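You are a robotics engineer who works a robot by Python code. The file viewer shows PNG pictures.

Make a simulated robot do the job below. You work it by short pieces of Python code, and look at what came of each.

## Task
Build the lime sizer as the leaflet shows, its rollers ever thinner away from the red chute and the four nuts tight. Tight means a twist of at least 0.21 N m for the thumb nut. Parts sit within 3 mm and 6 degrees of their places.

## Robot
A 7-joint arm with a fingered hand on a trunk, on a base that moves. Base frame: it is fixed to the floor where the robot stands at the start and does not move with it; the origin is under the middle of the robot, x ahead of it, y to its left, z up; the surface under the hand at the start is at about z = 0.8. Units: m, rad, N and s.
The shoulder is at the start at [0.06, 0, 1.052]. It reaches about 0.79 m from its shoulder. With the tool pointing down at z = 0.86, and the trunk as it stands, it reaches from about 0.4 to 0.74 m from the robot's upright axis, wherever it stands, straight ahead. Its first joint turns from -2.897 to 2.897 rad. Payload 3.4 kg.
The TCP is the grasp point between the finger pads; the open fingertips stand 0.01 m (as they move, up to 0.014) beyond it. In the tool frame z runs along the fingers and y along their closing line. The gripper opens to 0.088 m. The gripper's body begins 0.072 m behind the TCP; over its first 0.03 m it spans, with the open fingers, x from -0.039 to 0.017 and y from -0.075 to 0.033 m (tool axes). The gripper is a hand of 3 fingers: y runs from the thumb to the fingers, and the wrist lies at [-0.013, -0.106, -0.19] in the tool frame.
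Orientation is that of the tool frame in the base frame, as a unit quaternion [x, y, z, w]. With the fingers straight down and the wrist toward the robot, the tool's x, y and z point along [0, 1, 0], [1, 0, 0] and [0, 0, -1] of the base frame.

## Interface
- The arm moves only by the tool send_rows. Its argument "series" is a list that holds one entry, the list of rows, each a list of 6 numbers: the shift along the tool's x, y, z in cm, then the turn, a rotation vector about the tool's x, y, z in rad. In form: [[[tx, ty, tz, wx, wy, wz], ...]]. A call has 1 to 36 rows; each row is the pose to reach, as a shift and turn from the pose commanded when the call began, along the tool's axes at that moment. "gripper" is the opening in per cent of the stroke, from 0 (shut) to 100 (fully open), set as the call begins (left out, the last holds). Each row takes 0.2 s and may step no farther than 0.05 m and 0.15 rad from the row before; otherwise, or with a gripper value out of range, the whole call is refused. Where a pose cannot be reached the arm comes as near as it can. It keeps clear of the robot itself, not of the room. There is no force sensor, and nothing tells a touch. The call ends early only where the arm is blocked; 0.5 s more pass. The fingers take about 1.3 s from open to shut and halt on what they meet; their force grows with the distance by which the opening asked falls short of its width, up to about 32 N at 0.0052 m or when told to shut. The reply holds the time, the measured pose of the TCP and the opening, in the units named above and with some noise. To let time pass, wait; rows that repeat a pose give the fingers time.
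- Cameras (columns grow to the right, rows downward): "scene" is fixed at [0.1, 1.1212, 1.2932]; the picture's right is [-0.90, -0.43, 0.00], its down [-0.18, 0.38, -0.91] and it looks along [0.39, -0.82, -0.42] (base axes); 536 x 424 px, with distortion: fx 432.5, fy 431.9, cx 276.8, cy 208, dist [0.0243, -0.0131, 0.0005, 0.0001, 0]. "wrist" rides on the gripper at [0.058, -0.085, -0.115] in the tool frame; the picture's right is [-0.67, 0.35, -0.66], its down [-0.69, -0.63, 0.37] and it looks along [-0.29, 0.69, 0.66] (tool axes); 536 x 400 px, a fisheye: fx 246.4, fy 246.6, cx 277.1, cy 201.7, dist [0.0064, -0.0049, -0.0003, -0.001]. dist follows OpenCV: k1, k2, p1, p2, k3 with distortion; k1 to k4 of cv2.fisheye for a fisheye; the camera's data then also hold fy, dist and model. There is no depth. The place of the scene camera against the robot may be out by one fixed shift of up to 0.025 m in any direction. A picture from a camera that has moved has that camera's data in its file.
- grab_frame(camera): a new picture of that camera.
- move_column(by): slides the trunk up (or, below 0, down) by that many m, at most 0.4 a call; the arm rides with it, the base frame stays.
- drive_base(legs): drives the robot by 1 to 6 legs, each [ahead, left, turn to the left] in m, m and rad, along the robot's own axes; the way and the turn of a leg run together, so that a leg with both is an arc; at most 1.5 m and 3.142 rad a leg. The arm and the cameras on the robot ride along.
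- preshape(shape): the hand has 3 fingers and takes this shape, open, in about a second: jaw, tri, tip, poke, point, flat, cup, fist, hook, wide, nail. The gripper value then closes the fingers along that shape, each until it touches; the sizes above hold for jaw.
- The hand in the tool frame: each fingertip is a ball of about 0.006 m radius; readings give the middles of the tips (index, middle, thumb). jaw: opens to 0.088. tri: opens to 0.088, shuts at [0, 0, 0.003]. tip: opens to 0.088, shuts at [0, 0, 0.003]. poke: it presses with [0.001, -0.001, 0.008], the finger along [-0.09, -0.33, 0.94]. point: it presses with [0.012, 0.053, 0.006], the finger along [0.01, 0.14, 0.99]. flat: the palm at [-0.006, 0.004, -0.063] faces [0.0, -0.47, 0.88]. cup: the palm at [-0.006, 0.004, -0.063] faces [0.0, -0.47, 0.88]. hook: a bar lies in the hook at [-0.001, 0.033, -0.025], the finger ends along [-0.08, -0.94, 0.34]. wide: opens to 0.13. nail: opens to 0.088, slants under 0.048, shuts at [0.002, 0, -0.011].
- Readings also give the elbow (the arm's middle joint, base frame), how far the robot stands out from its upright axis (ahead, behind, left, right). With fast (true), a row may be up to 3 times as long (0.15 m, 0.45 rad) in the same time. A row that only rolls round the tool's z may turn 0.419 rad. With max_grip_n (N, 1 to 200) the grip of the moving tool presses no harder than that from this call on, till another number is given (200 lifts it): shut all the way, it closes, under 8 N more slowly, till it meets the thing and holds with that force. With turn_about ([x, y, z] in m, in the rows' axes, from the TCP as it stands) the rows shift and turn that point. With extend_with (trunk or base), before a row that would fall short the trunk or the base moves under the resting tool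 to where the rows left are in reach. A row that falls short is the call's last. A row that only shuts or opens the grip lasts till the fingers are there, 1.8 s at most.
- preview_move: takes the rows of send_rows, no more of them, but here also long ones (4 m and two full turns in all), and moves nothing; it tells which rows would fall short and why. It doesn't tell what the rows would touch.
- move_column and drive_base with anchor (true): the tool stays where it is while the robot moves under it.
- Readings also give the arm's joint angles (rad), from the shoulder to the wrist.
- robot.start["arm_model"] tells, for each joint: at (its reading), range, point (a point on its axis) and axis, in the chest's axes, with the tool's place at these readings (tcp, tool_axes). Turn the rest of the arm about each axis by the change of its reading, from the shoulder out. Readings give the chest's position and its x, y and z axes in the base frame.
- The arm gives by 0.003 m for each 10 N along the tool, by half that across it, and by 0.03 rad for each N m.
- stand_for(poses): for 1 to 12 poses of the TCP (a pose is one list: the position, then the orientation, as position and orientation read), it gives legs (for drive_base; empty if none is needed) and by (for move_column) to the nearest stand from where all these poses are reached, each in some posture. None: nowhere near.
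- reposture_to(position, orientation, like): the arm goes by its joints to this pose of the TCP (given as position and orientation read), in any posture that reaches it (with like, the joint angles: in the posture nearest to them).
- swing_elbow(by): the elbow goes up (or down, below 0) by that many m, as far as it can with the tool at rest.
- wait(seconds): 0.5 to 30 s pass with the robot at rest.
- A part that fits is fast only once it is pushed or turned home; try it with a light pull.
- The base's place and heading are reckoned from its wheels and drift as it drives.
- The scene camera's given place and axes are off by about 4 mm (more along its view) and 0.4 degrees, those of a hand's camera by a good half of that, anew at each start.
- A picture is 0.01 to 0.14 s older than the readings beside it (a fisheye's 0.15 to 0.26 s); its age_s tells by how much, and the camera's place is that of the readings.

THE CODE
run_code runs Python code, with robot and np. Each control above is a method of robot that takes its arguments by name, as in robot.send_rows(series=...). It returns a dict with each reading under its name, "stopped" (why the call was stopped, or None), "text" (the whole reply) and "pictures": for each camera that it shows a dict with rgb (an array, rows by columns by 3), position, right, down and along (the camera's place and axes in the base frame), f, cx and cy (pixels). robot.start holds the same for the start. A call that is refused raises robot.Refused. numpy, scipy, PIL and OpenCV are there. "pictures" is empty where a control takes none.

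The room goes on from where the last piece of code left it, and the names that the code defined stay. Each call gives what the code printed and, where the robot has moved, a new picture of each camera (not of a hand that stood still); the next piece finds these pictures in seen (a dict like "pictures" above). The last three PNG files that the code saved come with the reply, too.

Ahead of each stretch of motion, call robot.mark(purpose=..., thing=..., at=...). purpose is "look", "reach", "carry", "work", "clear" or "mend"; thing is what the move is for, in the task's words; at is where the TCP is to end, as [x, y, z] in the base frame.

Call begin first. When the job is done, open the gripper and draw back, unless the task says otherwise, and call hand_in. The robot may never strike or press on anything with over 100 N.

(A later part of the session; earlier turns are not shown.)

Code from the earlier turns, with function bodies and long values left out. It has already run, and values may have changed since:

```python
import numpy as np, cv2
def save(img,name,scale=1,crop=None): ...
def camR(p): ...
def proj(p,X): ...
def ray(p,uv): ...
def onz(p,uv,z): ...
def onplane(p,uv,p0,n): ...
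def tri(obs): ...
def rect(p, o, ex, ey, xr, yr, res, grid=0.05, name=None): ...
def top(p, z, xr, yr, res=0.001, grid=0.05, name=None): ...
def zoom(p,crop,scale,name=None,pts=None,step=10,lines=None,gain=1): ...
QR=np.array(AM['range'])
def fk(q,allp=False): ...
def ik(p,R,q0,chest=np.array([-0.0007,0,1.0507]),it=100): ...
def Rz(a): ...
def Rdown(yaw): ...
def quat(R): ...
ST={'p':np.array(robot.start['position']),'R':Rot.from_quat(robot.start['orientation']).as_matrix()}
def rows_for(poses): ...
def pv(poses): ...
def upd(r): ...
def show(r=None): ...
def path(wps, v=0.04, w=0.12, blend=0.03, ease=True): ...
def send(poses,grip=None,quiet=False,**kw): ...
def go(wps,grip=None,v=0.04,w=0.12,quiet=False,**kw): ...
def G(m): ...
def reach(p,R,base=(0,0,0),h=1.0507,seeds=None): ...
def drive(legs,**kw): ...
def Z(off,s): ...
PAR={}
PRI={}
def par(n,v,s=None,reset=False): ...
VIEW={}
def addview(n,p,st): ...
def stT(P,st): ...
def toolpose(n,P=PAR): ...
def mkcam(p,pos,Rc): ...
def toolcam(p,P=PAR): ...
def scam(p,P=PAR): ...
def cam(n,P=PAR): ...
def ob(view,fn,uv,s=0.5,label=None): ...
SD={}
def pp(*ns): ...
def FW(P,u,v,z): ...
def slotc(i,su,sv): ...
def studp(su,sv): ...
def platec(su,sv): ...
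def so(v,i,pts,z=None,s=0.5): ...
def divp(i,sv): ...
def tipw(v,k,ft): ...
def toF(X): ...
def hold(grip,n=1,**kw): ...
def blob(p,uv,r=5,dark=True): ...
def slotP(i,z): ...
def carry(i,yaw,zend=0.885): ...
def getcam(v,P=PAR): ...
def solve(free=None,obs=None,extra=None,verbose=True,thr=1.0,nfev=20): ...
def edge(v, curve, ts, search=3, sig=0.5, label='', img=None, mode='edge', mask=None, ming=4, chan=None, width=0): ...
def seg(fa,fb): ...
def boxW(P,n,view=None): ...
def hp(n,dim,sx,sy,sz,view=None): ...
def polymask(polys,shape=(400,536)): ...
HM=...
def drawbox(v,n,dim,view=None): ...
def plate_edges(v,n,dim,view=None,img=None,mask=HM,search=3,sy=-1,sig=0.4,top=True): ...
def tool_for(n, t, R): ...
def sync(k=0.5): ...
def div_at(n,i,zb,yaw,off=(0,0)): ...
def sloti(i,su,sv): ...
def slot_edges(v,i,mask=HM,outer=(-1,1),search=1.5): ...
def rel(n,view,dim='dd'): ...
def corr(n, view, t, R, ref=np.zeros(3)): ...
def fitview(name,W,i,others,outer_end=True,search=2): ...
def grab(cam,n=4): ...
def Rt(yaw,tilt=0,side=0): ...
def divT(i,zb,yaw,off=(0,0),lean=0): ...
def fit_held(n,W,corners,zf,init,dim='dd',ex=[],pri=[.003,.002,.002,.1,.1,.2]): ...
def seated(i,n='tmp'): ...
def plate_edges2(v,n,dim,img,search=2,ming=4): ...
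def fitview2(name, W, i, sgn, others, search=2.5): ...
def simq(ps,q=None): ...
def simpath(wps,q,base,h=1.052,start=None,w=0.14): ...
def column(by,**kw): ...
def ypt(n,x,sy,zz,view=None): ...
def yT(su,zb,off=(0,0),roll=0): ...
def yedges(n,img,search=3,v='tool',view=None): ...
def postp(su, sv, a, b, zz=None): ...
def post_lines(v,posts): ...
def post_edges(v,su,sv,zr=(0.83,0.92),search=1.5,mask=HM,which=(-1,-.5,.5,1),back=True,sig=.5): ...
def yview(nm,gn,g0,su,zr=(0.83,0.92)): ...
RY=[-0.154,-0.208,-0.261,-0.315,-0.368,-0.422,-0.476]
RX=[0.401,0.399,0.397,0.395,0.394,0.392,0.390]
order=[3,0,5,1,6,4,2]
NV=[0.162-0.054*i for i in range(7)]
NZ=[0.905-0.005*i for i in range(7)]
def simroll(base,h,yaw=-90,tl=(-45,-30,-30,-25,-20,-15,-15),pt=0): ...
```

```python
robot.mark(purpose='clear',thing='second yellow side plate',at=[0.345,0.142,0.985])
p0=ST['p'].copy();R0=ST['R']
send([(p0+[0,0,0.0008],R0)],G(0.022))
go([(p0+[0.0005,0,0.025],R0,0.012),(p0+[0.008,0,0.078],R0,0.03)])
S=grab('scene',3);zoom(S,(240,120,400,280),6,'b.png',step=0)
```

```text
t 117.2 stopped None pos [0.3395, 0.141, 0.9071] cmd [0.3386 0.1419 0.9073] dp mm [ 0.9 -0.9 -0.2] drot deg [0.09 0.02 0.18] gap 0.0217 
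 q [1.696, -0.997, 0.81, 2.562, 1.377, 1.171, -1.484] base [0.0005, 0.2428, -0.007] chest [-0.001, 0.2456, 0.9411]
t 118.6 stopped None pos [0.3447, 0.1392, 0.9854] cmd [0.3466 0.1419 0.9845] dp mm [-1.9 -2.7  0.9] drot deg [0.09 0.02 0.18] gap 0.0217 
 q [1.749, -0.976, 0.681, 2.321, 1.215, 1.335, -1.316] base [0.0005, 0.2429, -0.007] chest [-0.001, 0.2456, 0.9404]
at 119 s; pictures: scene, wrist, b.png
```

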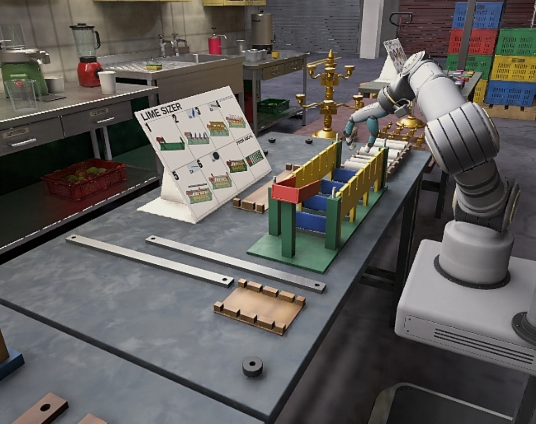

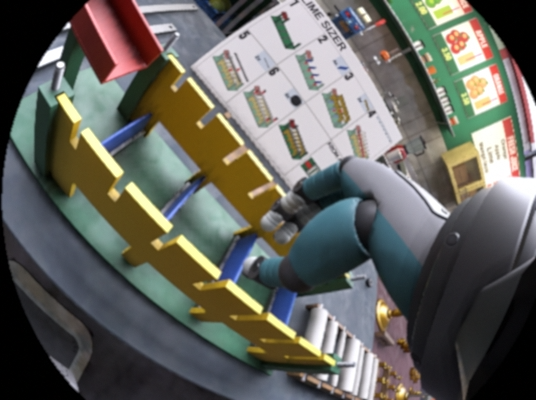

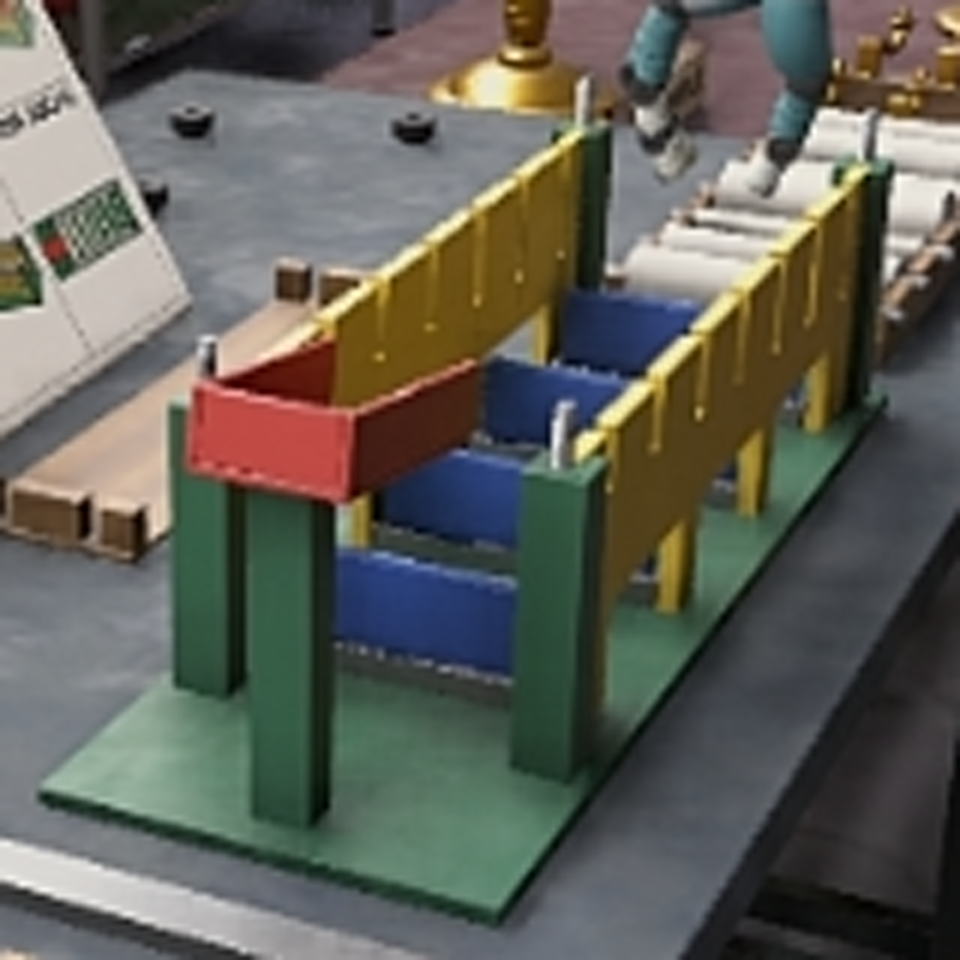

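```python
W=grab('wrist',5);addview('W45',W,1);PRI['v_W45']=(np.zeros(6),np.array([.0015]*3+[.002]*3))
par('yp',[0.0666,0.0738,0.9262],[.001,.001,.001],reset=True)  # inner face, outer face, top
par('nt',[0.0,0.0,0.054,0.0045],[.002,.002,.001,.001],reset=True) # v offsets near/far, pitch, halfwidth
par('nd',[0.025,0.00517],[.003,.001],reset=True)
def ntp(su,i,side,face,dz):
    # face: 0 inner,1 outer ; dz 0 top, 1 bottom
    def f(P):
        n=P['nt'];return FW(P,su*P['yp'][face],n[0 if su<0 else 1]+(3-i)*n[2]+side*n[3],P['yp'][2]-dz*(P['nd'][0]+i*P['nd'][1]))
    return f
def plate_lines(v,sus=(-1,1)):
    c=getcam(v);L=[];t=np.linspace(0,1,6);cu=toF(c['position'])[0]
    for su in sus:
        face=1 if cu*su>0.07 else 0
        for fc in(0,1):
            pts=[FW(PAR,su*PAR['yp'][fc],0.1947,PAR['yp'][2])]
            for i in range(7):
                seq=((1,0),(1,1),(-1,1),(-1,0))
                if fc==face: pts+=[ntp(su,i,s,fc,d)(PAR) for s,d in seq]
                else:
                    pts+=[ntp(su,i,1,fc,0)(PAR),ntp(su,i,1,face,0)(PAR)];L.append(pts);pts=[ntp(su,i,-1,face,0)(PAR),ntp(su,i,-1,fc,0)(PAR)]
            pts.append(FW(PAR,su*PAR['yp'][fc],-0.1947,PAR['yp'][2]));L.append(pts)
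    out=[]
    for pts in L:
        out.append(proj(c,np.vstack([a+t[:,None]*(b-a) for a,b in zip(pts[:-1],pts[1:])])))
    return out
L=plate_lines('W45')+post_lines('W45',[(-1,1),(1,1),(-1,-1),(1,-1)])
zoom(W,(20,0,290,270),4,'a.png',step=0,lines=L)
zoom(W,(20,0,290,270),4,'b.png',step=10)
zoom(W,(150,220,400,400),4,'c.png',step=0,lines=L)
```

```text
at 119 s; pictures: a.png, b.png, c.png
```

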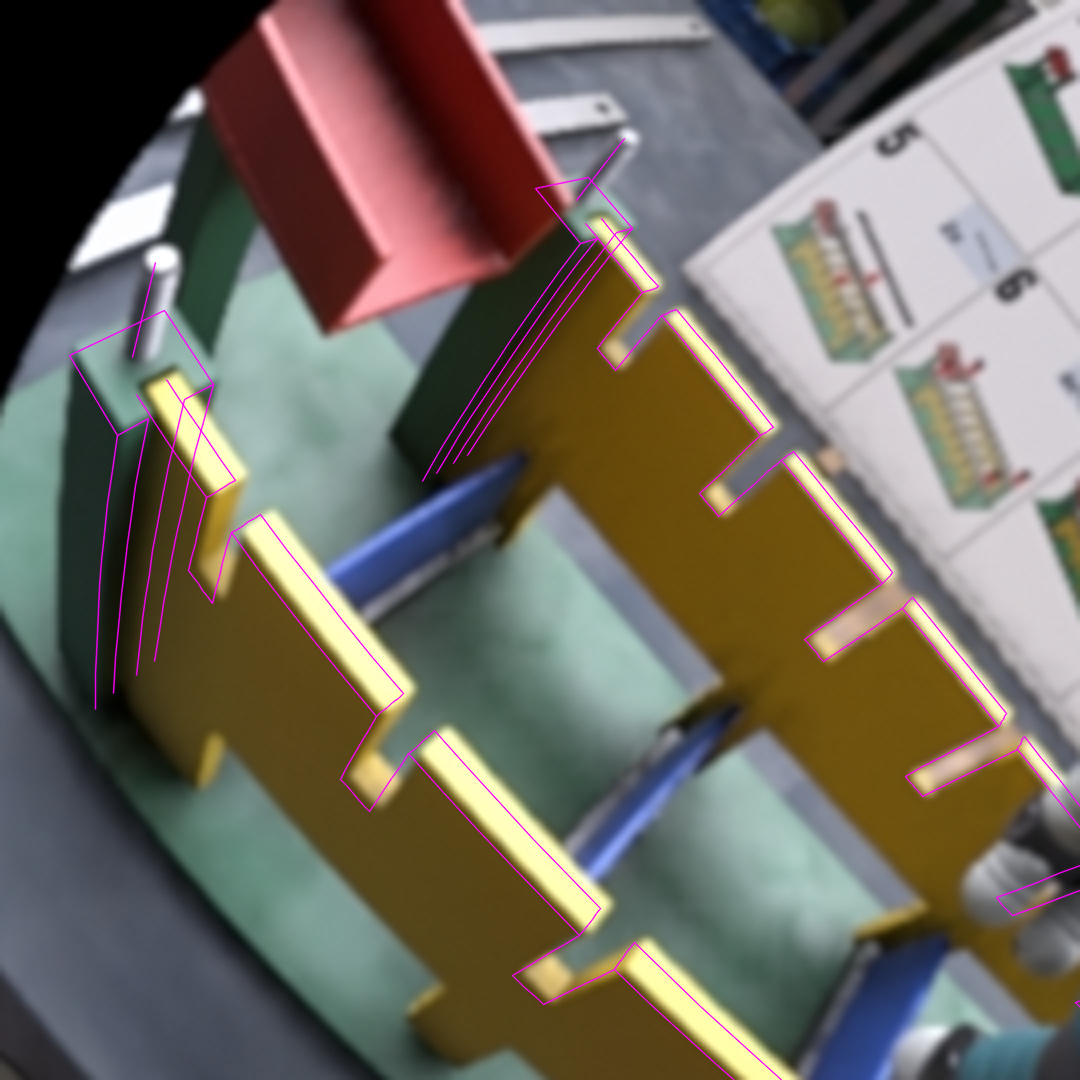

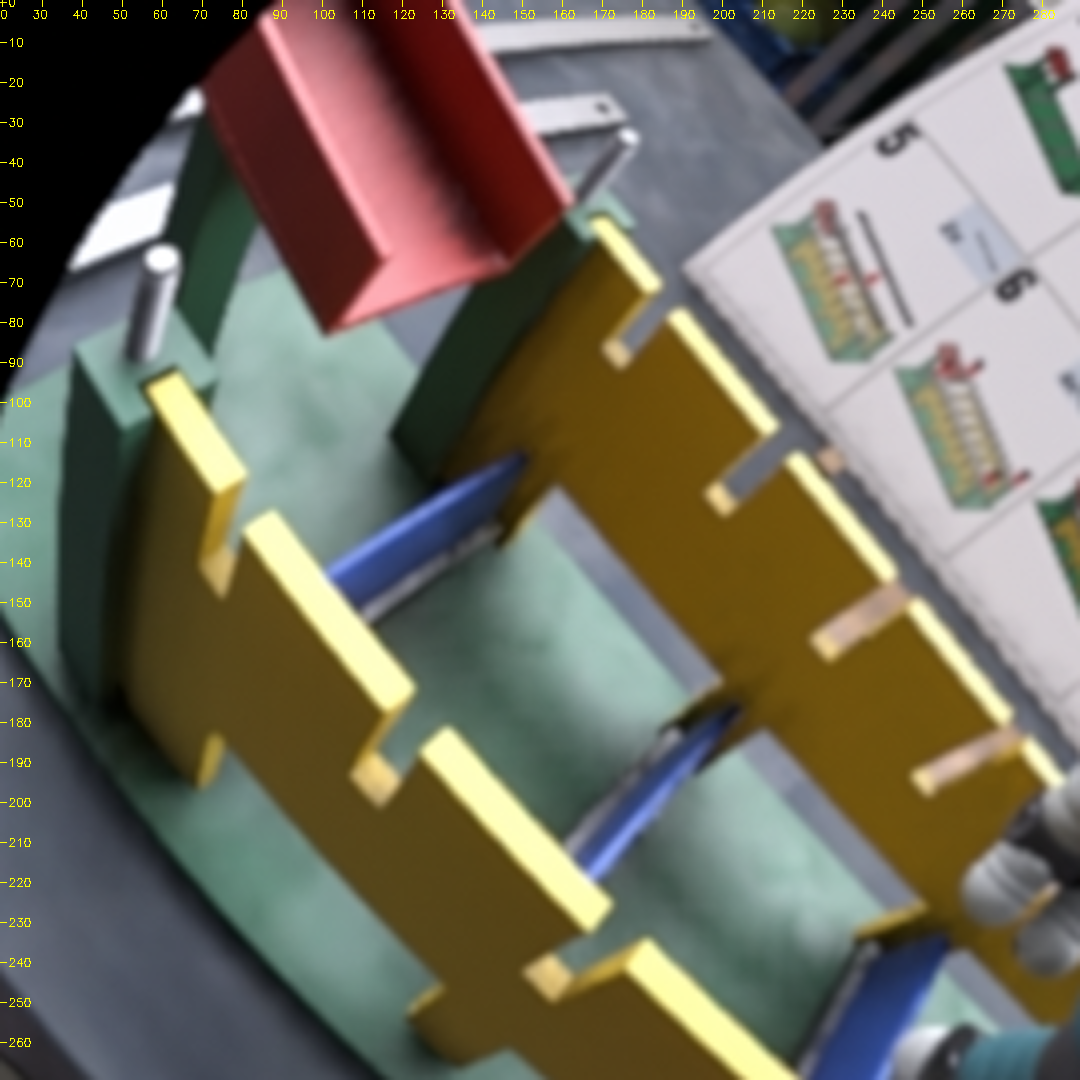

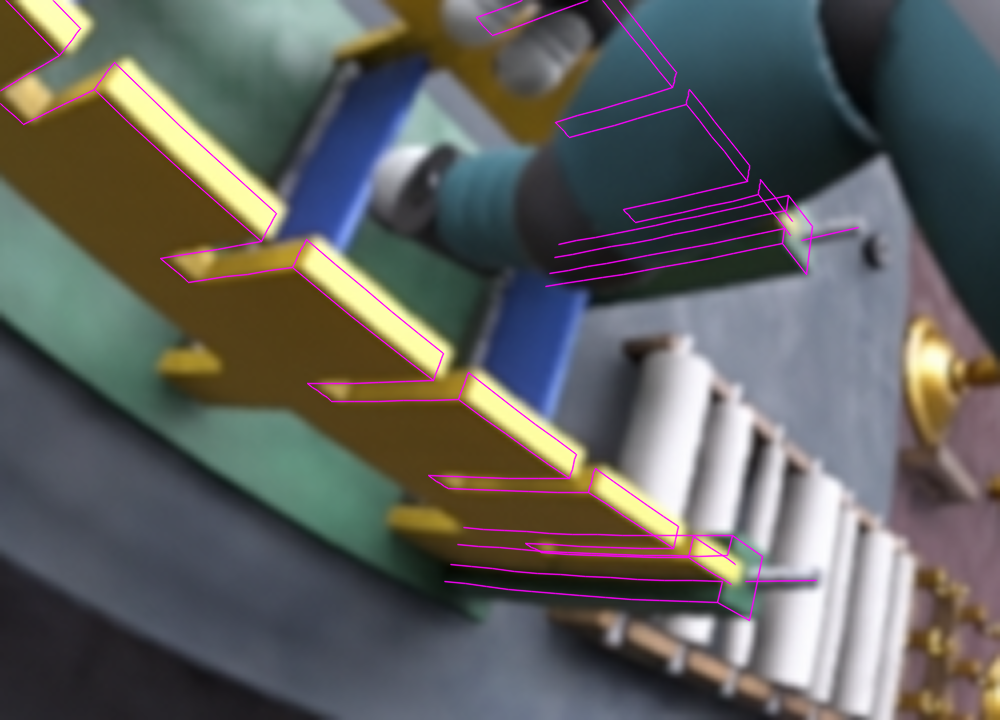

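```python
def plate_edges(v,search=2.5,idx=range(7),sus=(-1,1),mask=HM,sig=.5):
    c=getcam(v);C=toF(c['position']);E=[];ch=[.5,.5,-1]
    for su in sus:
        face=1 if C[0]*su>0.074 else (0 if C[0]*su<0.066 else None)
        for i in idx:
            vi=(3-i)*0.054
            for fc in(0,1):
                if i<6:E+=edge(v,seg(ntp(su,i,-1,fc,0),ntp(su,i+1,1,fc,0)),np.linspace(.15,.85,5),search,sig,'top%d %d %d'%(su,i,fc),mask=mask,ming=6)
            for s in(-1,1):
                E+=edge(v,seg(ntp(su,i,s,0,0),ntp(su,i,s,1,0)),[.5],search,sig*1.5,'lip%d %d %d'%(su,i,s),mask=mask,ming=6)
                if face is not None and (vi-C[1])*s>0 or (face is not None and abs(vi-C[1])<0.06):
                    E+=edge(v,seg(ntp(su,i,s,face,0),ntp(su,i,s,face,1)),np.linspace(.15,.7,4),min(search,2),sig*1.2,'side%d %d %d'%(su,i,s),mask=mask,ming=5)
            if face is not None:E+=edge(v,seg(ntp(su,i,-1,face,1),ntp(su,i,1,face,1)),[.5],search,sig*1.5,'bot%d %d'%(su,i),mask=mask,ming=6)
    return E
ob45=[('W45',studp(-1,1),blob(W,(60,64),4,False),.5,'s-+'),('W45',studp(1,1),blob(W,(176.5,34),3,False),.5,'s++')]
for it,s in enumerate((3,2.5,2)):
    E=plate_edges('W45',s)+ob45
    solve(['v_W45']+(['yp','nt','nd'] if it else []),E,[],verbose=it==2,thr=1.5)
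pp('v_W45','yp','nt','nd')
c=cam('W45')
for nm,uv,u in(('lipbot near',(101.5,83),-0.03),('walltop near',(115,64),-0.028),('walltop far',(162,51),0.028),('floor far',(145,65.5),0.026),('floor near',(103,81),-0.026)):
    d=ray(c,uv);o=c['position'];e=Rz(PAR['F'][2])[:,0];t=(u-toF(o)[0])/(d@e);print(nm,toF(o+t*d))
zoom(W,(20,0,290,270),4,'a.png',step=0,lines=plate_lines('W45'))
```

```text
rms 0.321
   edge W45 side1 3 -1 3 -1.51 0.63
v_W45 [-0.0008 -0.     -0.0006  0.0005 -0.0003  0.0038] +- [0.0005 0.0005 0.0006 0.0013 0.0016 0.0008]
yp [0.0654 0.0738 0.9268] +- [0.0002 0.0003 0.0004]
nt [-0.001  -0.0001  0.0539  0.0048] +- [0.0008 0.0008 0.0002 0.0001]
nd [0.0244 0.0051] +- [0.0007 0.0003]
lipbot near [-0.03    0.1878  0.9262]
walltop near [-0.028   0.1848  0.9508]
walltop far [0.028  0.1834 0.9522]
floor far [0.026  0.189  0.9268]
floor near [-0.026   0.1903  0.9245]
at 119 s; pictures: a.png
```

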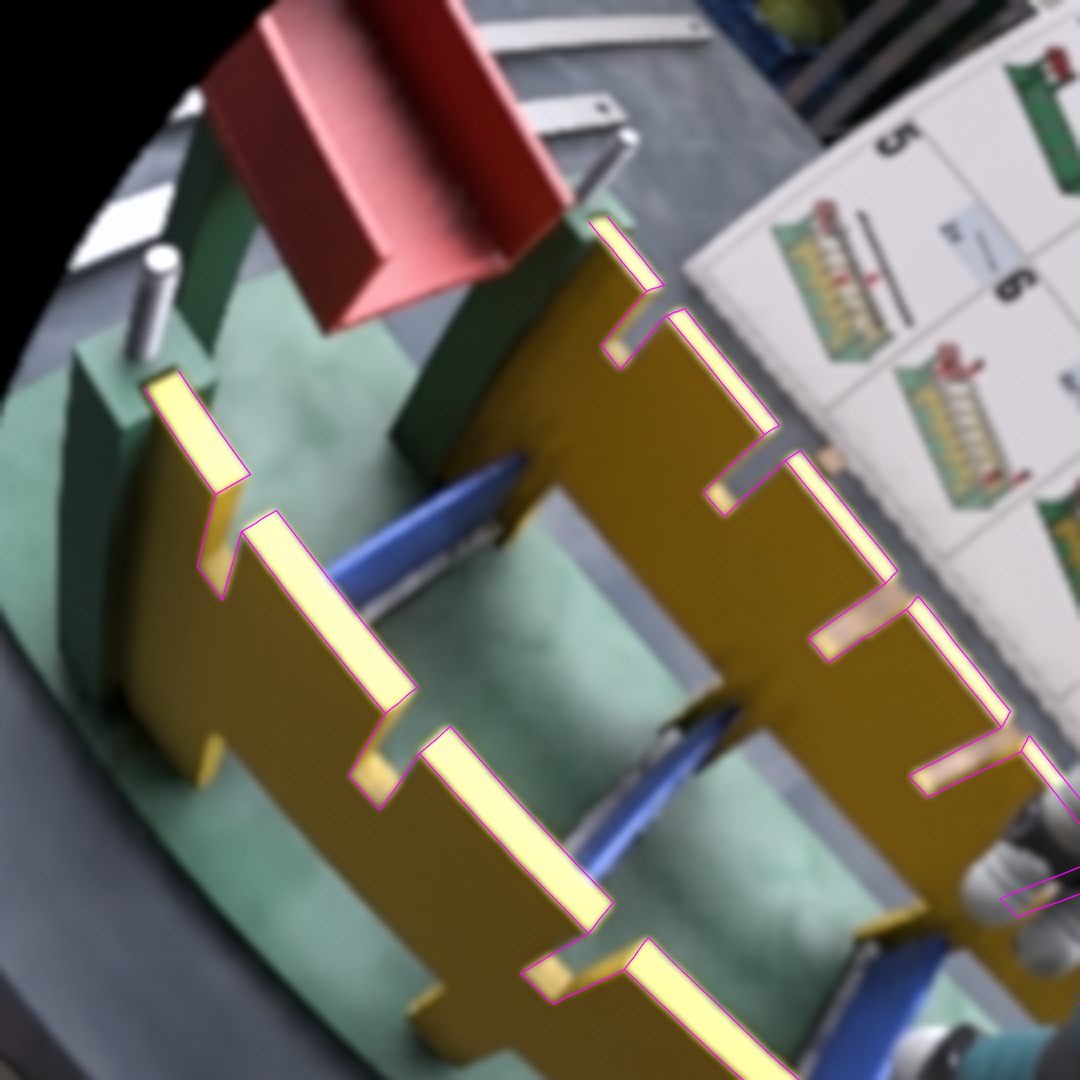

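```python
robot.mark(purpose='reach',thing='thickest white roller',at=[0.395,-0.315,0.83])
column(0.08)
drive([[0.0,-0.38,0.0]])
```

```text
t 120.3 stopped None pos [0.3465, 0.1399, 1.0653] cmd [0.3466 0.1419 1.0645] dp mm [-0.1 -2.   0.8] drot deg [0.09 0.18 0.17] gap 0.0217 
 q [1.756, -0.981, 0.686, 2.323, 1.223, 1.339, -1.319] base [0.0005, 0.2429, -0.007] chest [-0.0004, 0.2449, 1.0223]
t 122.8 stopped None pos [0.3475, -0.2394, 1.0652] cmd [ 0.3475 -0.2394  1.0652] dp mm [0. 0. 0.] drot deg [0. 0. 0.] gap 0.0217 
 q [1.756, -0.981, 0.684, 2.321, 1.222, 1.34, -1.319] base [0.0002, -0.1333, 0.0] chest [0.0007, -0.1359, 1.0228]
at 123 s; pictures: scene, wrist
```

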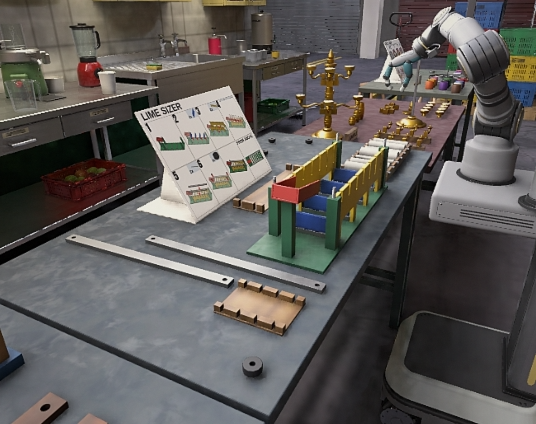

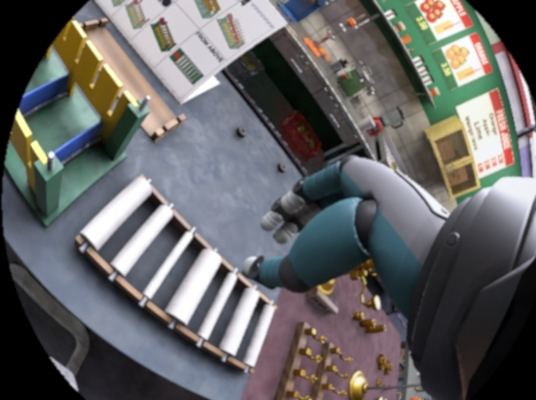

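```python
W=grab('wrist',5);par('st2',np.zeros(4),[.005,.005,.01,.001],reset=True);ST['st']=2;addview('W46',W,2)
par('rl',[0.064,0.078,0.004],[.002,.003,.001],reset=True) # body half length, pin half length, pin radius
D0=[34,26,14,38,18,30,22]
for i in range(7):
    par('r%d'%i,[RX[i],RY[i],0.83,-0.031,0.0],[.003,.003,.003,.02,.005],reset=True);par('rr%d'%i,[D0[i]/2000],[.003],reset=True)
def raxis(P,n,view=None):
    x=P[n];c=x[:3];a=np.array([np.cos(x[3])*np.cos(x[4]),np.sin(x[3])*np.cos(x[4]),np.sin(x[4])])
    if view is not None:
        t0,R0=toolpose(view,P);return t0+R0@c,R0@a
    return c,a
def rbasis(P,n,C,view=None):
    c,a=raxis(P,n,view);w=C-c;w=w-a*(w@a);d=np.linalg.norm(w);w/=d;return c,a,w,np.cross(a,w),d
def rsil(n,rn,v,s,view=None,pin=False):
    C=getcam(v)['position']
    def f(P,t):
        c,a,w,b,d=rbasis(P,n,C,view);r=P['rl'][2] if pin else P[rn][0];ca=r/d
        if pin: t=np.sign(t)*P['rl'][0]+(t-np.sign(t))*(P['rl'][1]-P['rl'][0])
        else: t=t*P['rl'][0]
        return c+np.asarray(t)[:,None]*a+r*(ca*w+s*np.sqrt(1-ca*ca)*b)
    return f
def rend(n,rn,v,e,view=None,pin=False):
    C=getcam(v)['position']
    def f(P,t):
        c,a,w,b,d=rbasis(P,n,C,view);r=P['rl'][2] if pin else P[rn][0];t=np.asarray(t)[:,None]
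        return c+e*P['rl'][1 if pin else 0]*a+r*(np.cos(t)*w+np.sin(t)*b)
    return f
def rlines(v,n,rn,view=None):
    c=getcam(v);L=[proj(c,rsil(n,rn,v,s,view)(PAR,np.linspace(-1,1,16))) for s in(-1,1)]
    for e in(-1,1):
        L.append(proj(c,rend(n,rn,v,e,view)(PAR,np.linspace(-1.5,1.5,16))));L.append(proj(c,rend(n,rn,v,e,view,True)(PAR,np.linspace(-3.14,3.14,16))))
        for s in(-1,1):L.append(proj(c,rsil(n,rn,v,s,view,True)(PAR,e*np.linspace(1,2,3))))
    return L
def redges(v,n,rn,search=3,view=None,img=None,mask=None,sig=.5,ends=(-1,1),ming=8):
    E=[];kw=dict(img=img,mask=mask,ming=ming)
    for s in(-1,1):E+=edge(v,rsil(n,rn,v,s,view),np.linspace(-.9,.9,16),search,sig,n+' sil%d'%s,**kw)
    for e in ends:E+=edge(v,rend(n,rn,v,e,view),[-1.0,-.8,-.6,.6,.8,1.0],search,sig,n+' end%d'%e,**kw)
    return E
L=sum([rlines('W46','r%d'%i,'rr%d'%i) for i in range(7)],[])+plate_lines('W46')+post_lines('W46',[(-1,-1),(1,-1)])
zoom(W,(60,160,300,390),4,'a.png',step=0,lines=L);zoom(W,(0,10,200,230),5,'b.png',step=10,lines=L);zoom(W,(60,160,300,390),4,'c.png',step=10)
```

```text
at 123 s; pictures: a.png, b.png, c.png
```

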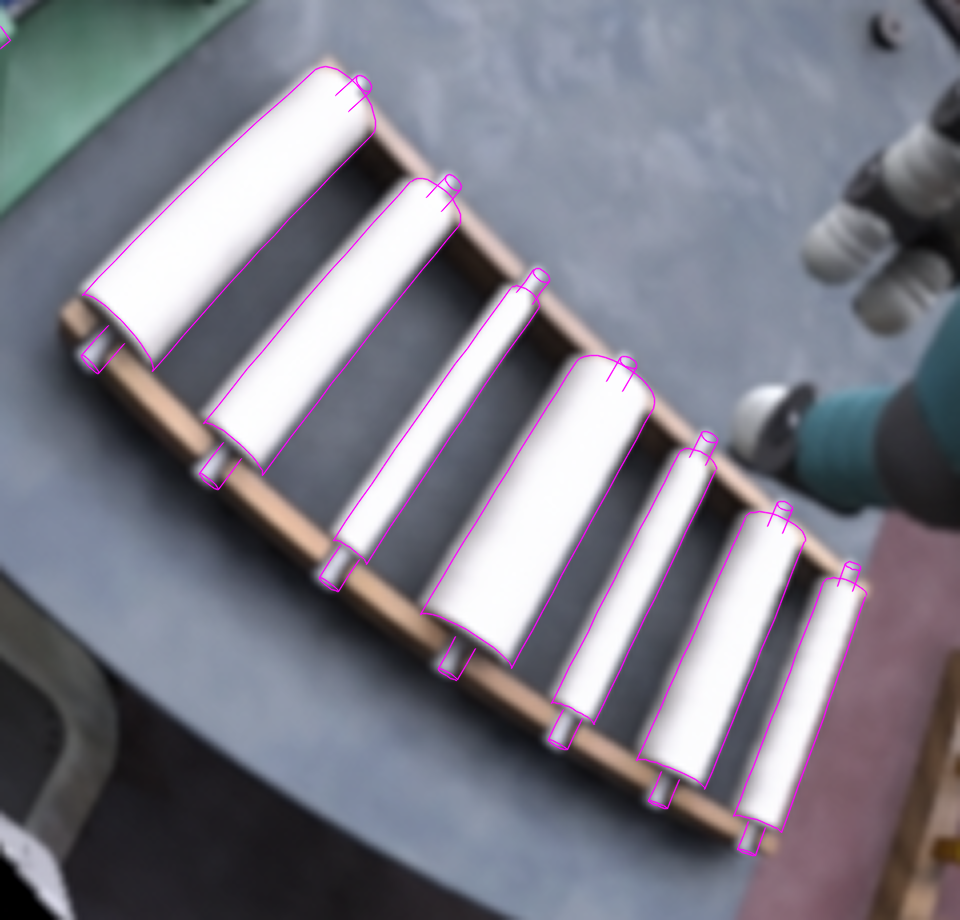

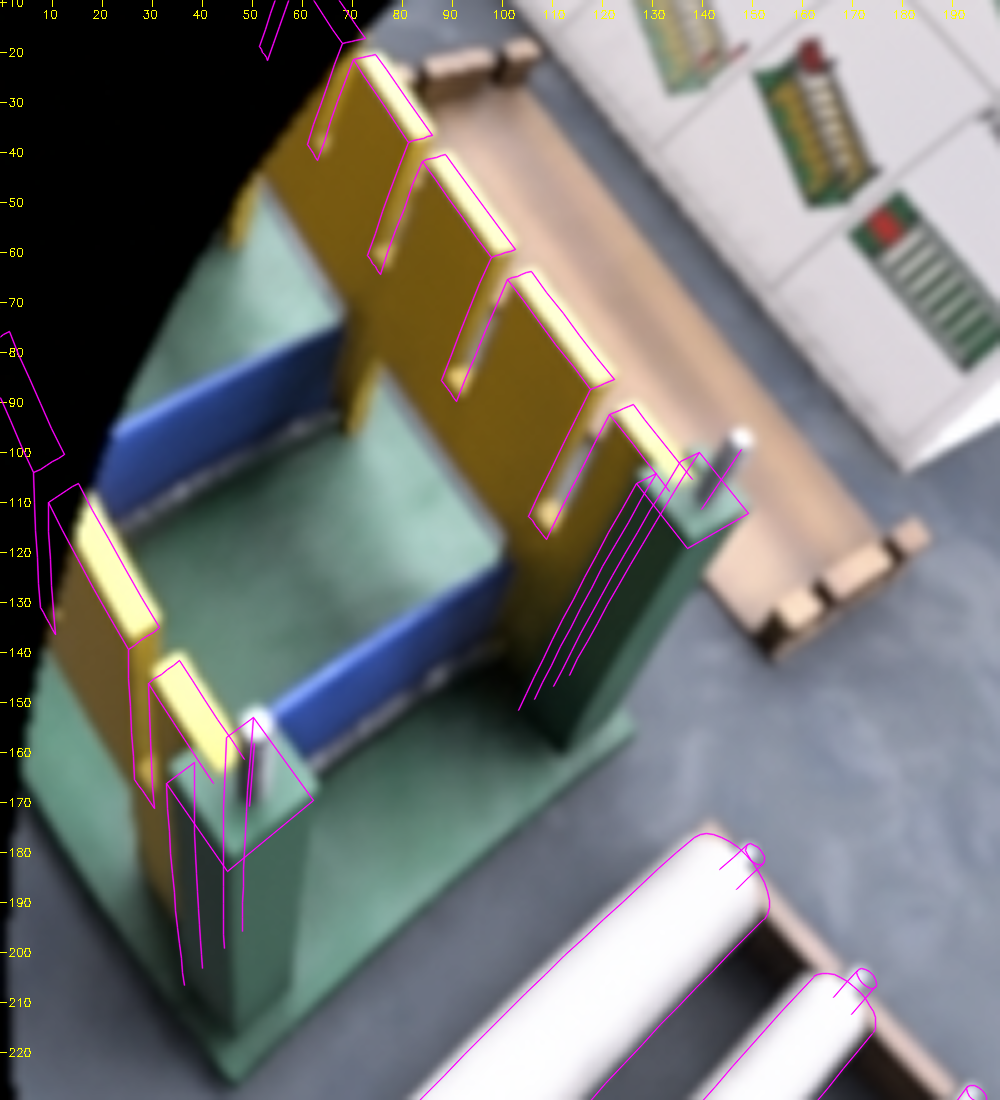

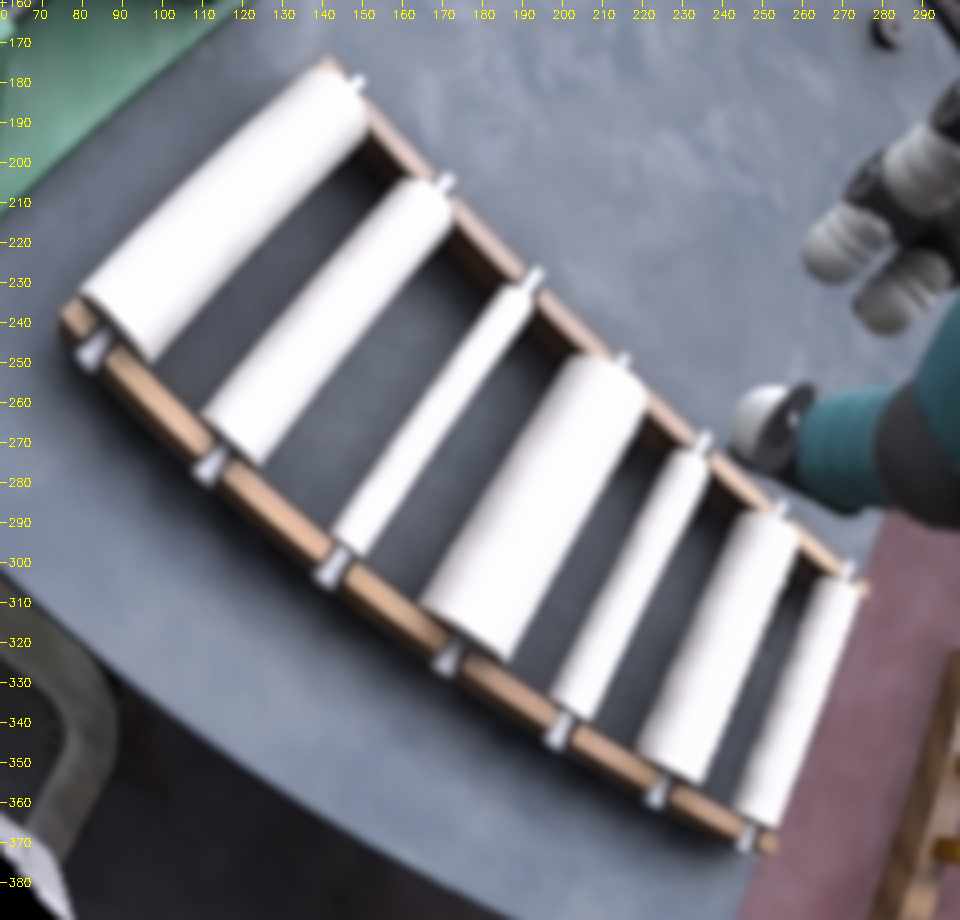

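```python
def mask_poly(pts,sh=(400,536)):
    m=np.zeros(sh,np.uint8);cv2.fillPoly(m,[np.array(pts,np.int32)],1);return m.astype(bool)
M0=mask_poly([(215,300),(240,275),(300,200),(536,150),(536,400),(400,400),(400,300),(260,320),(235,330),(215,325)])
o46=[('W46',studp(-1,-1),blob(W,(51,153),4,False),.5,'s--'),('W46',studp(1,-1),blob(W,(148,97.3),3,False),.5,'s+-')]
rn=['r%d'%i for i in range(7)];rrn=['rr%d'%i for i in range(7)]
def rack_prior(P):
    X=np.array([P[n] for n in rn]);return np.r_[(X[:,2]-X[:,2].mean())/0.0002,(X[:,3]-X[:,3].mean())/0.003,X[:,4]/0.001,(np.diff(X[:,1])-np.diff(X[:,1]).mean())/0.0005]
for it,s in enumerate((3,2,1.5)):
    E=o46+plate_edges('W46',s,idx=range(3,7))
    for i in range(7):
        E+=redges('W46',rn[i],rrn[i],s,mask=HM)+redges('W0',rn[i],rrn[i],s,mask=M0,sig=.7)
        if i in(1,2,3):E+=redges('W1',rn[i],rrn[i],s,sig=1.,ends=(1,))
    solve(['st2','v_W46','rl']+rn+rrn,E,[rack_prior],verbose=it==2)
pp('st2','v_W46','rl')
for i in range(7):print(i,PAR[rn[i]],np.round(PAR[rrn[i]]*2000,1),SD[rn[i]][:3])
```

```text
rms 0.282
   W46 s-- [ 51.  154.4] [-0.2  1. ]
   W46 s+- [148.1  97. ] [-0.   1.1]
   edge W46 side1 6 1 1 0.85 0.0
st2 [-0.0027 -0.0019  0.0036  0.0001] +- [0.0009 0.0007 0.0018 0.0006]
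v_W46 [-0.     -0.      0.      0.0005  0.0003  0.0002] +- [0.0006 0.0006 0.0005 0.0011 0.0013 0.0015]
rl [0.063 0.078 0.004] +- [0.0002 0.003  0.001 ]
0 [ 0.3983 -0.1538  0.8281 -0.0289  0.0001] [34.] [0.0003 0.0002 0.0007]
1 [ 0.3967 -0.2075  0.828  -0.0296 -0.0001] [26.1] [0.0003 0.0002 0.0007]
2 [ 0.3955 -0.2613  0.828  -0.0296 -0.0001] [14.] [0.0003 0.0003 0.0007]
3 [ 0.3935 -0.3151  0.8281 -0.0302  0.0001] [38.3] [0.0004 0.0004 0.0007]
4 [ 0.3919 -0.3689  0.828  -0.029  -0.0001] [18.] [0.0004 0.0005 0.0007]
5 [ 0.3907 -0.4227  0.8281 -0.0292  0.0001] [30.2] [0.0004 0.0006 0.0007]
6 [ 0.3889 -0.4767  0.8281 -0.0283 -0.    ] [21.3] [0.0004 0.0007 0.0007]
at 123 s; pictures: none, as the robot has not moved
```

```python
def W2C(p,R):
    R_,o=stT(PAR,ST['st']);return R_.T@(np.array(p,float)-o),R_.T@R
print(ST['r']['fingertips'])
def rpick(i,tilt=0,dz=0.0025,dx=0.0015):
    c,a=raxis(PAR,'r%d'%i);R=Rt(-90+np.degrees(PAR['r%d'%i][3]-PAR['F'][2]),tilt)
    return W2C(c-R@np.array([-dx,0,dz]),R)
p,R=rpick(3);print(p)
ps=path([(p+[0,0.005,0.085],R),(p+[0,0,0.02],R,0.025),(p,R,0.01)],w=0.14);ps.append(ps[-1]);print(len(ps));simq(ps);print(pv(ps))
```

```text
[[0.0054, 0.0176, 0.0026], [-0.0087, 0.0167, 0.0025], [-0.0006, -0.0169, 0.0023]]
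[ 0.3961 -0.3132  0.8304]
18
sim: q end [ 2.15 -1.47  1.62  2.16  1.17  0.9   0.58] max err 0.0001 elbow end [0.231 0.063 1.049] min elbow z 1.049 max step 0.19
every row is in reach
fingertips at the last pose, as now bent (base frame): [[0.4, -0.331, 0.827], [0.386, -0.331, 0.827], [0.397, -0.296, 0.828]]
at 123 s; pictures: scene, wrist
```

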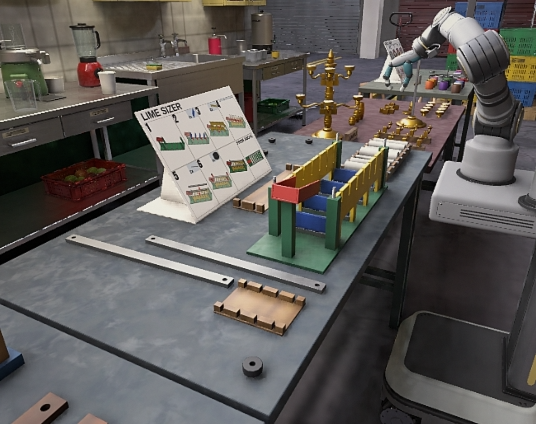

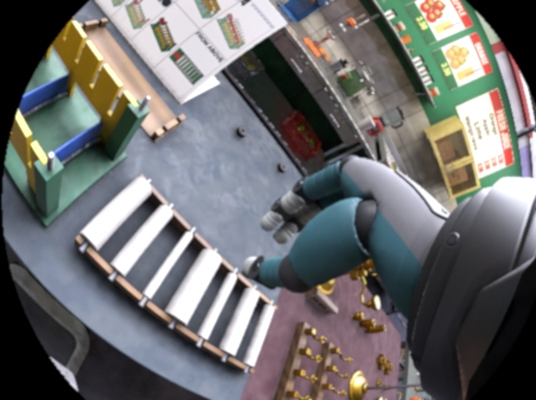

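```python
def rpick(i,tilt=0,dz=0.0005,dx=0.001):
    c,a=raxis(PAR,'r%d'%i);R=Rt(-90+np.degrees(PAR['r%d'%i][3]-PAR['F'][2]),tilt)
    return W2C(c-R@np.array([-dx,0,dz]),R)
p,R=rpick(3)
ps=path([(p+[0,0.005,0.085],R),(p+[0,0,0.02],R,0.025),(p,R,0.01)],w=0.14);ps.append(ps[-1])
send(ps,G(0.050));print(ST['r']['fingertips'])
W=grab('wrist',3);S=grab('scene',4);addview('W47',W,2)
L=sum([rlines('W47','r%d'%i,'rr%d'%i) for i in range(2,7)],[])
zoom(W,(0,0,536,400),2,'a.png',step=0,lines=L);zoom(S,(320,60,460,190),7,'b.png',step=10)
```

```text
t 126.5 stopped None pos [0.3947, -0.3132, 0.8277] cmd [ 0.3956 -0.3131  0.8284] dp mm [-0.9 -0.1 -0.7] drot deg [0.   0.11 0.1 ] gap 0.0493 
 q [2.182, -1.192, 1.737, 2.159, 0.883, 0.693, 0.744] base [0.0002, -0.1331, 0.0] chest [0.0023, -0.1356, 1.0225]
[[0.0062, 0.0299, 0.0025], [-0.0086, 0.0307, 0.0038], [-0.0005, -0.0324, 0.0028]]
at 127 s; pictures: scene, wrist, a.png, b.png
```

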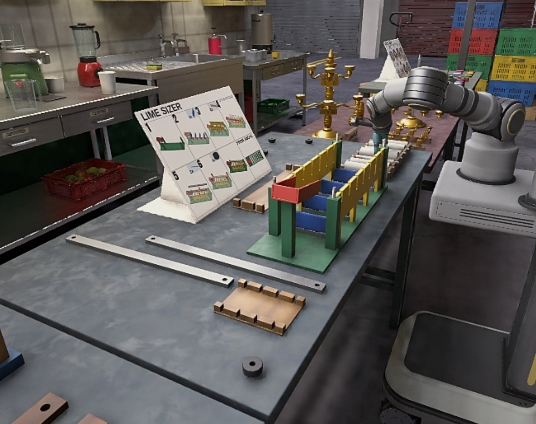

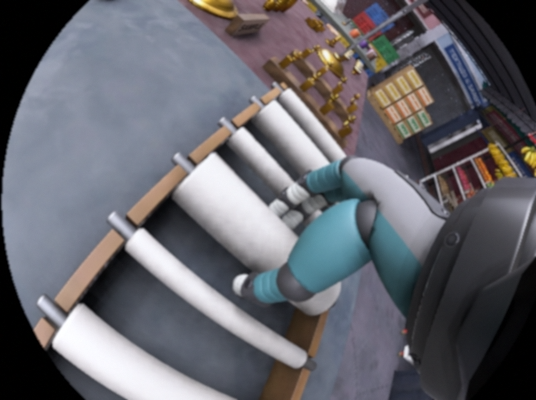

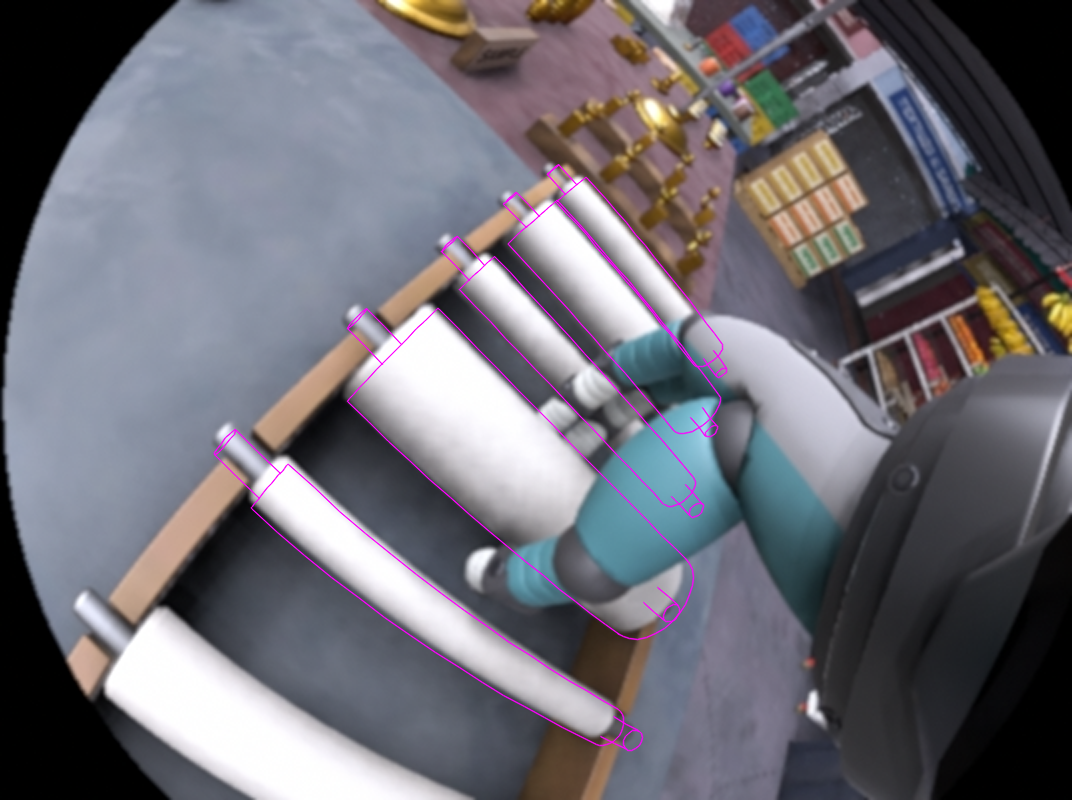

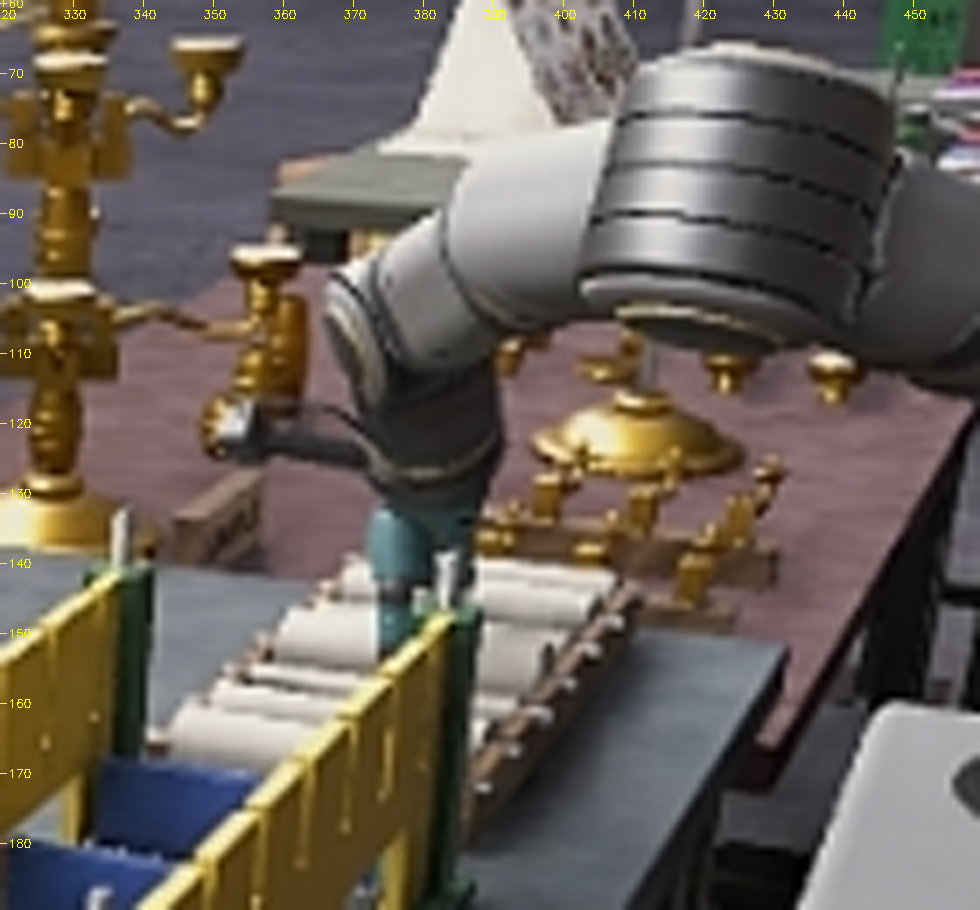

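```python
RM=mask_poly([(226,272),(250,255),(283,240),(262,205),(285,180),(300,165),(345,150),(536,150),(536,400),(400,400),(400,310),(375,268),(330,292),(290,307),(255,312),(228,298)])
PRI['v_W47']=(np.zeros(6),np.array([.002]*3+[.003]*3))
for it,s in enumerate((4,3,2)):
    E=[]
    for i in range(2,7):E+=redges('W47',rn[i],rrn[i],s,mask=RM,ends=(1,) if i>3 else(1,-1),ming=6)
    solve(['v_W47'],E,[],verbose=it==2)
pp('v_W47')
def intool(n,v):
    t,R=toolpose(v);c,a=raxis(PAR,n);c=R.T@(c-t);a=R.T@a;return np.r_[c,np.arctan2(a[1],a[0]),np.arcsin(a[2])]
print(intool('r3','W47'))
L=sum([rlines('W47','r%d'%i,'rr%d'%i) for i in range(2,7)],[])
zoom(W,(90,70,400,390),3,'a.png',step=0,lines=L)
```

```text
rms 0.43
v_W47 [-0.0029  0.0023  0.0031  0.0005 -0.0005 -0.0032] +- [0.0001 0.0001 0.0002 0.0013 0.0022 0.0011]
[ 0.0014  0.0026  0.0034  0.0002 -0.0014]
at 127 s; pictures: a.png
```

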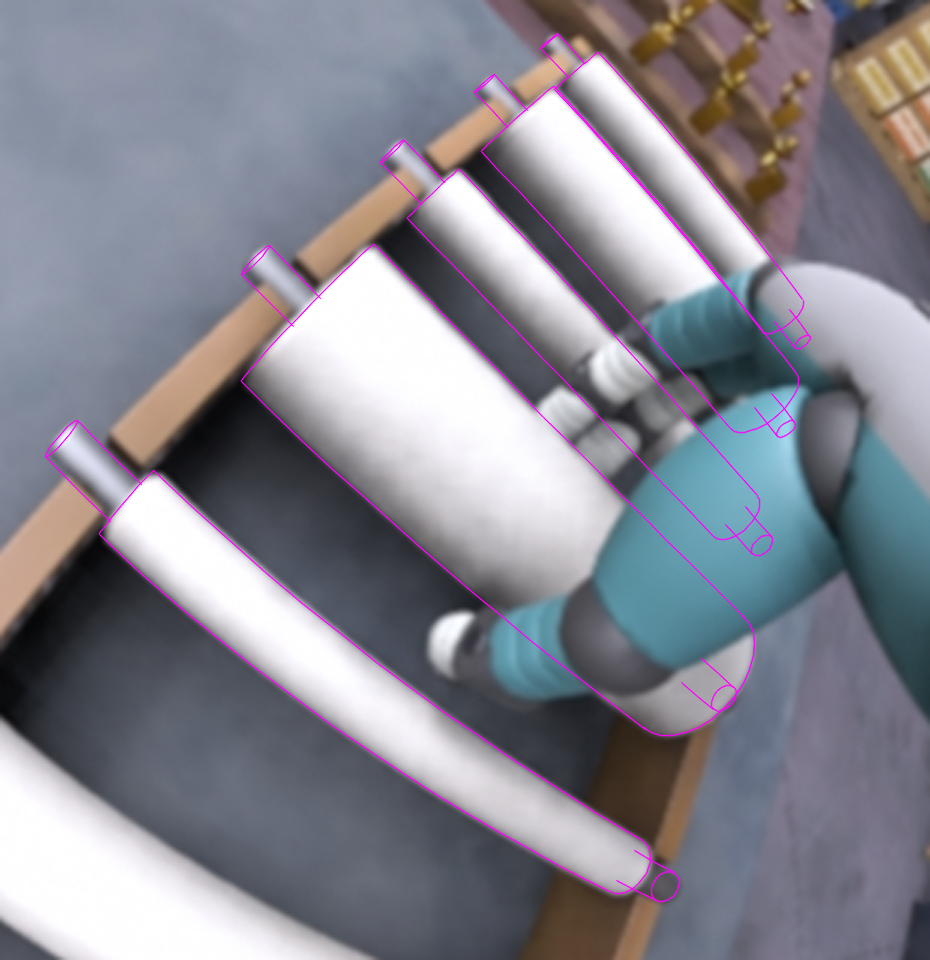

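```python
p=ST['p']+[0.001,0,-0.002];R=ST['R']
send([(p,R)],quiet=True);hold(0);print(ST['r']['fingertips'])
robot.mark(purpose='carry',thing='thickest white roller',at=[0.413,0.285,0.907])
go([(p+[0,0,0.015],R,0.008),(p+[0,0,0.05],R,0.02)]);print(ST['r']['fingertips'])
def inhand(n,i,W,g0=None,ss=(6,4,2.5,2)):
    par(n,[0,0.002,0.002,0,0] if g0 is None else g0,[.004,.003,.003,.1,.1],reset=True)
    for it,s in enumerate(ss):
        E=redges('tool',n,rrn[i],s,img=W['rgb'],mask=RM,ming=5)
        for sd in(-1,1):E+=edge('tool',rsil(n,rrn[i],'tool',sd,None,True),[1.3,1.55,1.8],min(s,2.5),.8,'pin',img=W['rgb'],ming=6)
        solve([n],E,[],verbose=it==len(ss)-1)
    print(n,np.round(PAR[n][:3]*1000,1),np.round(np.degrees(PAR[n][3:]),2),'sd',np.round(SD[n][:3]*1000,1),np.round(np.degrees(SD[n][3:]),2))
W=grab('wrist',3);inhand('k1',3,W)
zoom(W,(130,110,370,340),4,'a.png',step=0,lines=rlines('tool','k1','rr3'))
```

```text
t 128.7 stopped None pos [0.3954, -0.3138, 0.8266] cmd [ 0.3966 -0.3131  0.8264] dp mm [-1.2 -0.7  0.2] drot deg [0.   0.23 0.1 ] gap 0.0256 
 q [2.187, -1.194, 1.742, 2.159, 0.887, 0.689, 0.744] base [0.0002, -0.1331, 0.0] chest [0.0022, -0.1359, 1.0225]
[[0.0091, 0.0212, 0.0035], [-0.0086, 0.022, 0.0029], [0.0026, -0.022, 0.0032]]
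t 130.2 stopped None pos [0.3969, -0.3124, 0.8765] cmd [ 0.3966 -0.3131  0.8764] dp mm [0.3 0.7 0.1] drot deg [ 0.    0.23 -0.01] gap 0.0245 
 q [2.136, -1.148, 1.593, 2.14, 0.791, 0.799, 0.733] base [0.0003, -0.1331, 0.0] chest [0.0024, -0.1356, 1.0225]
[[0.0097, 0.0189, 0.0025], [-0.0076, 0.0203, 0.0032], [0.0019, -0.0225, 0.003]]
rms 0.27
k1 [ 3.1 -0.4  0.3] [-3.73  0.35] sd [0.2 0.3 0.4] [0.31 0.46]
at 130 s; pictures: scene, wrist, a.png
```

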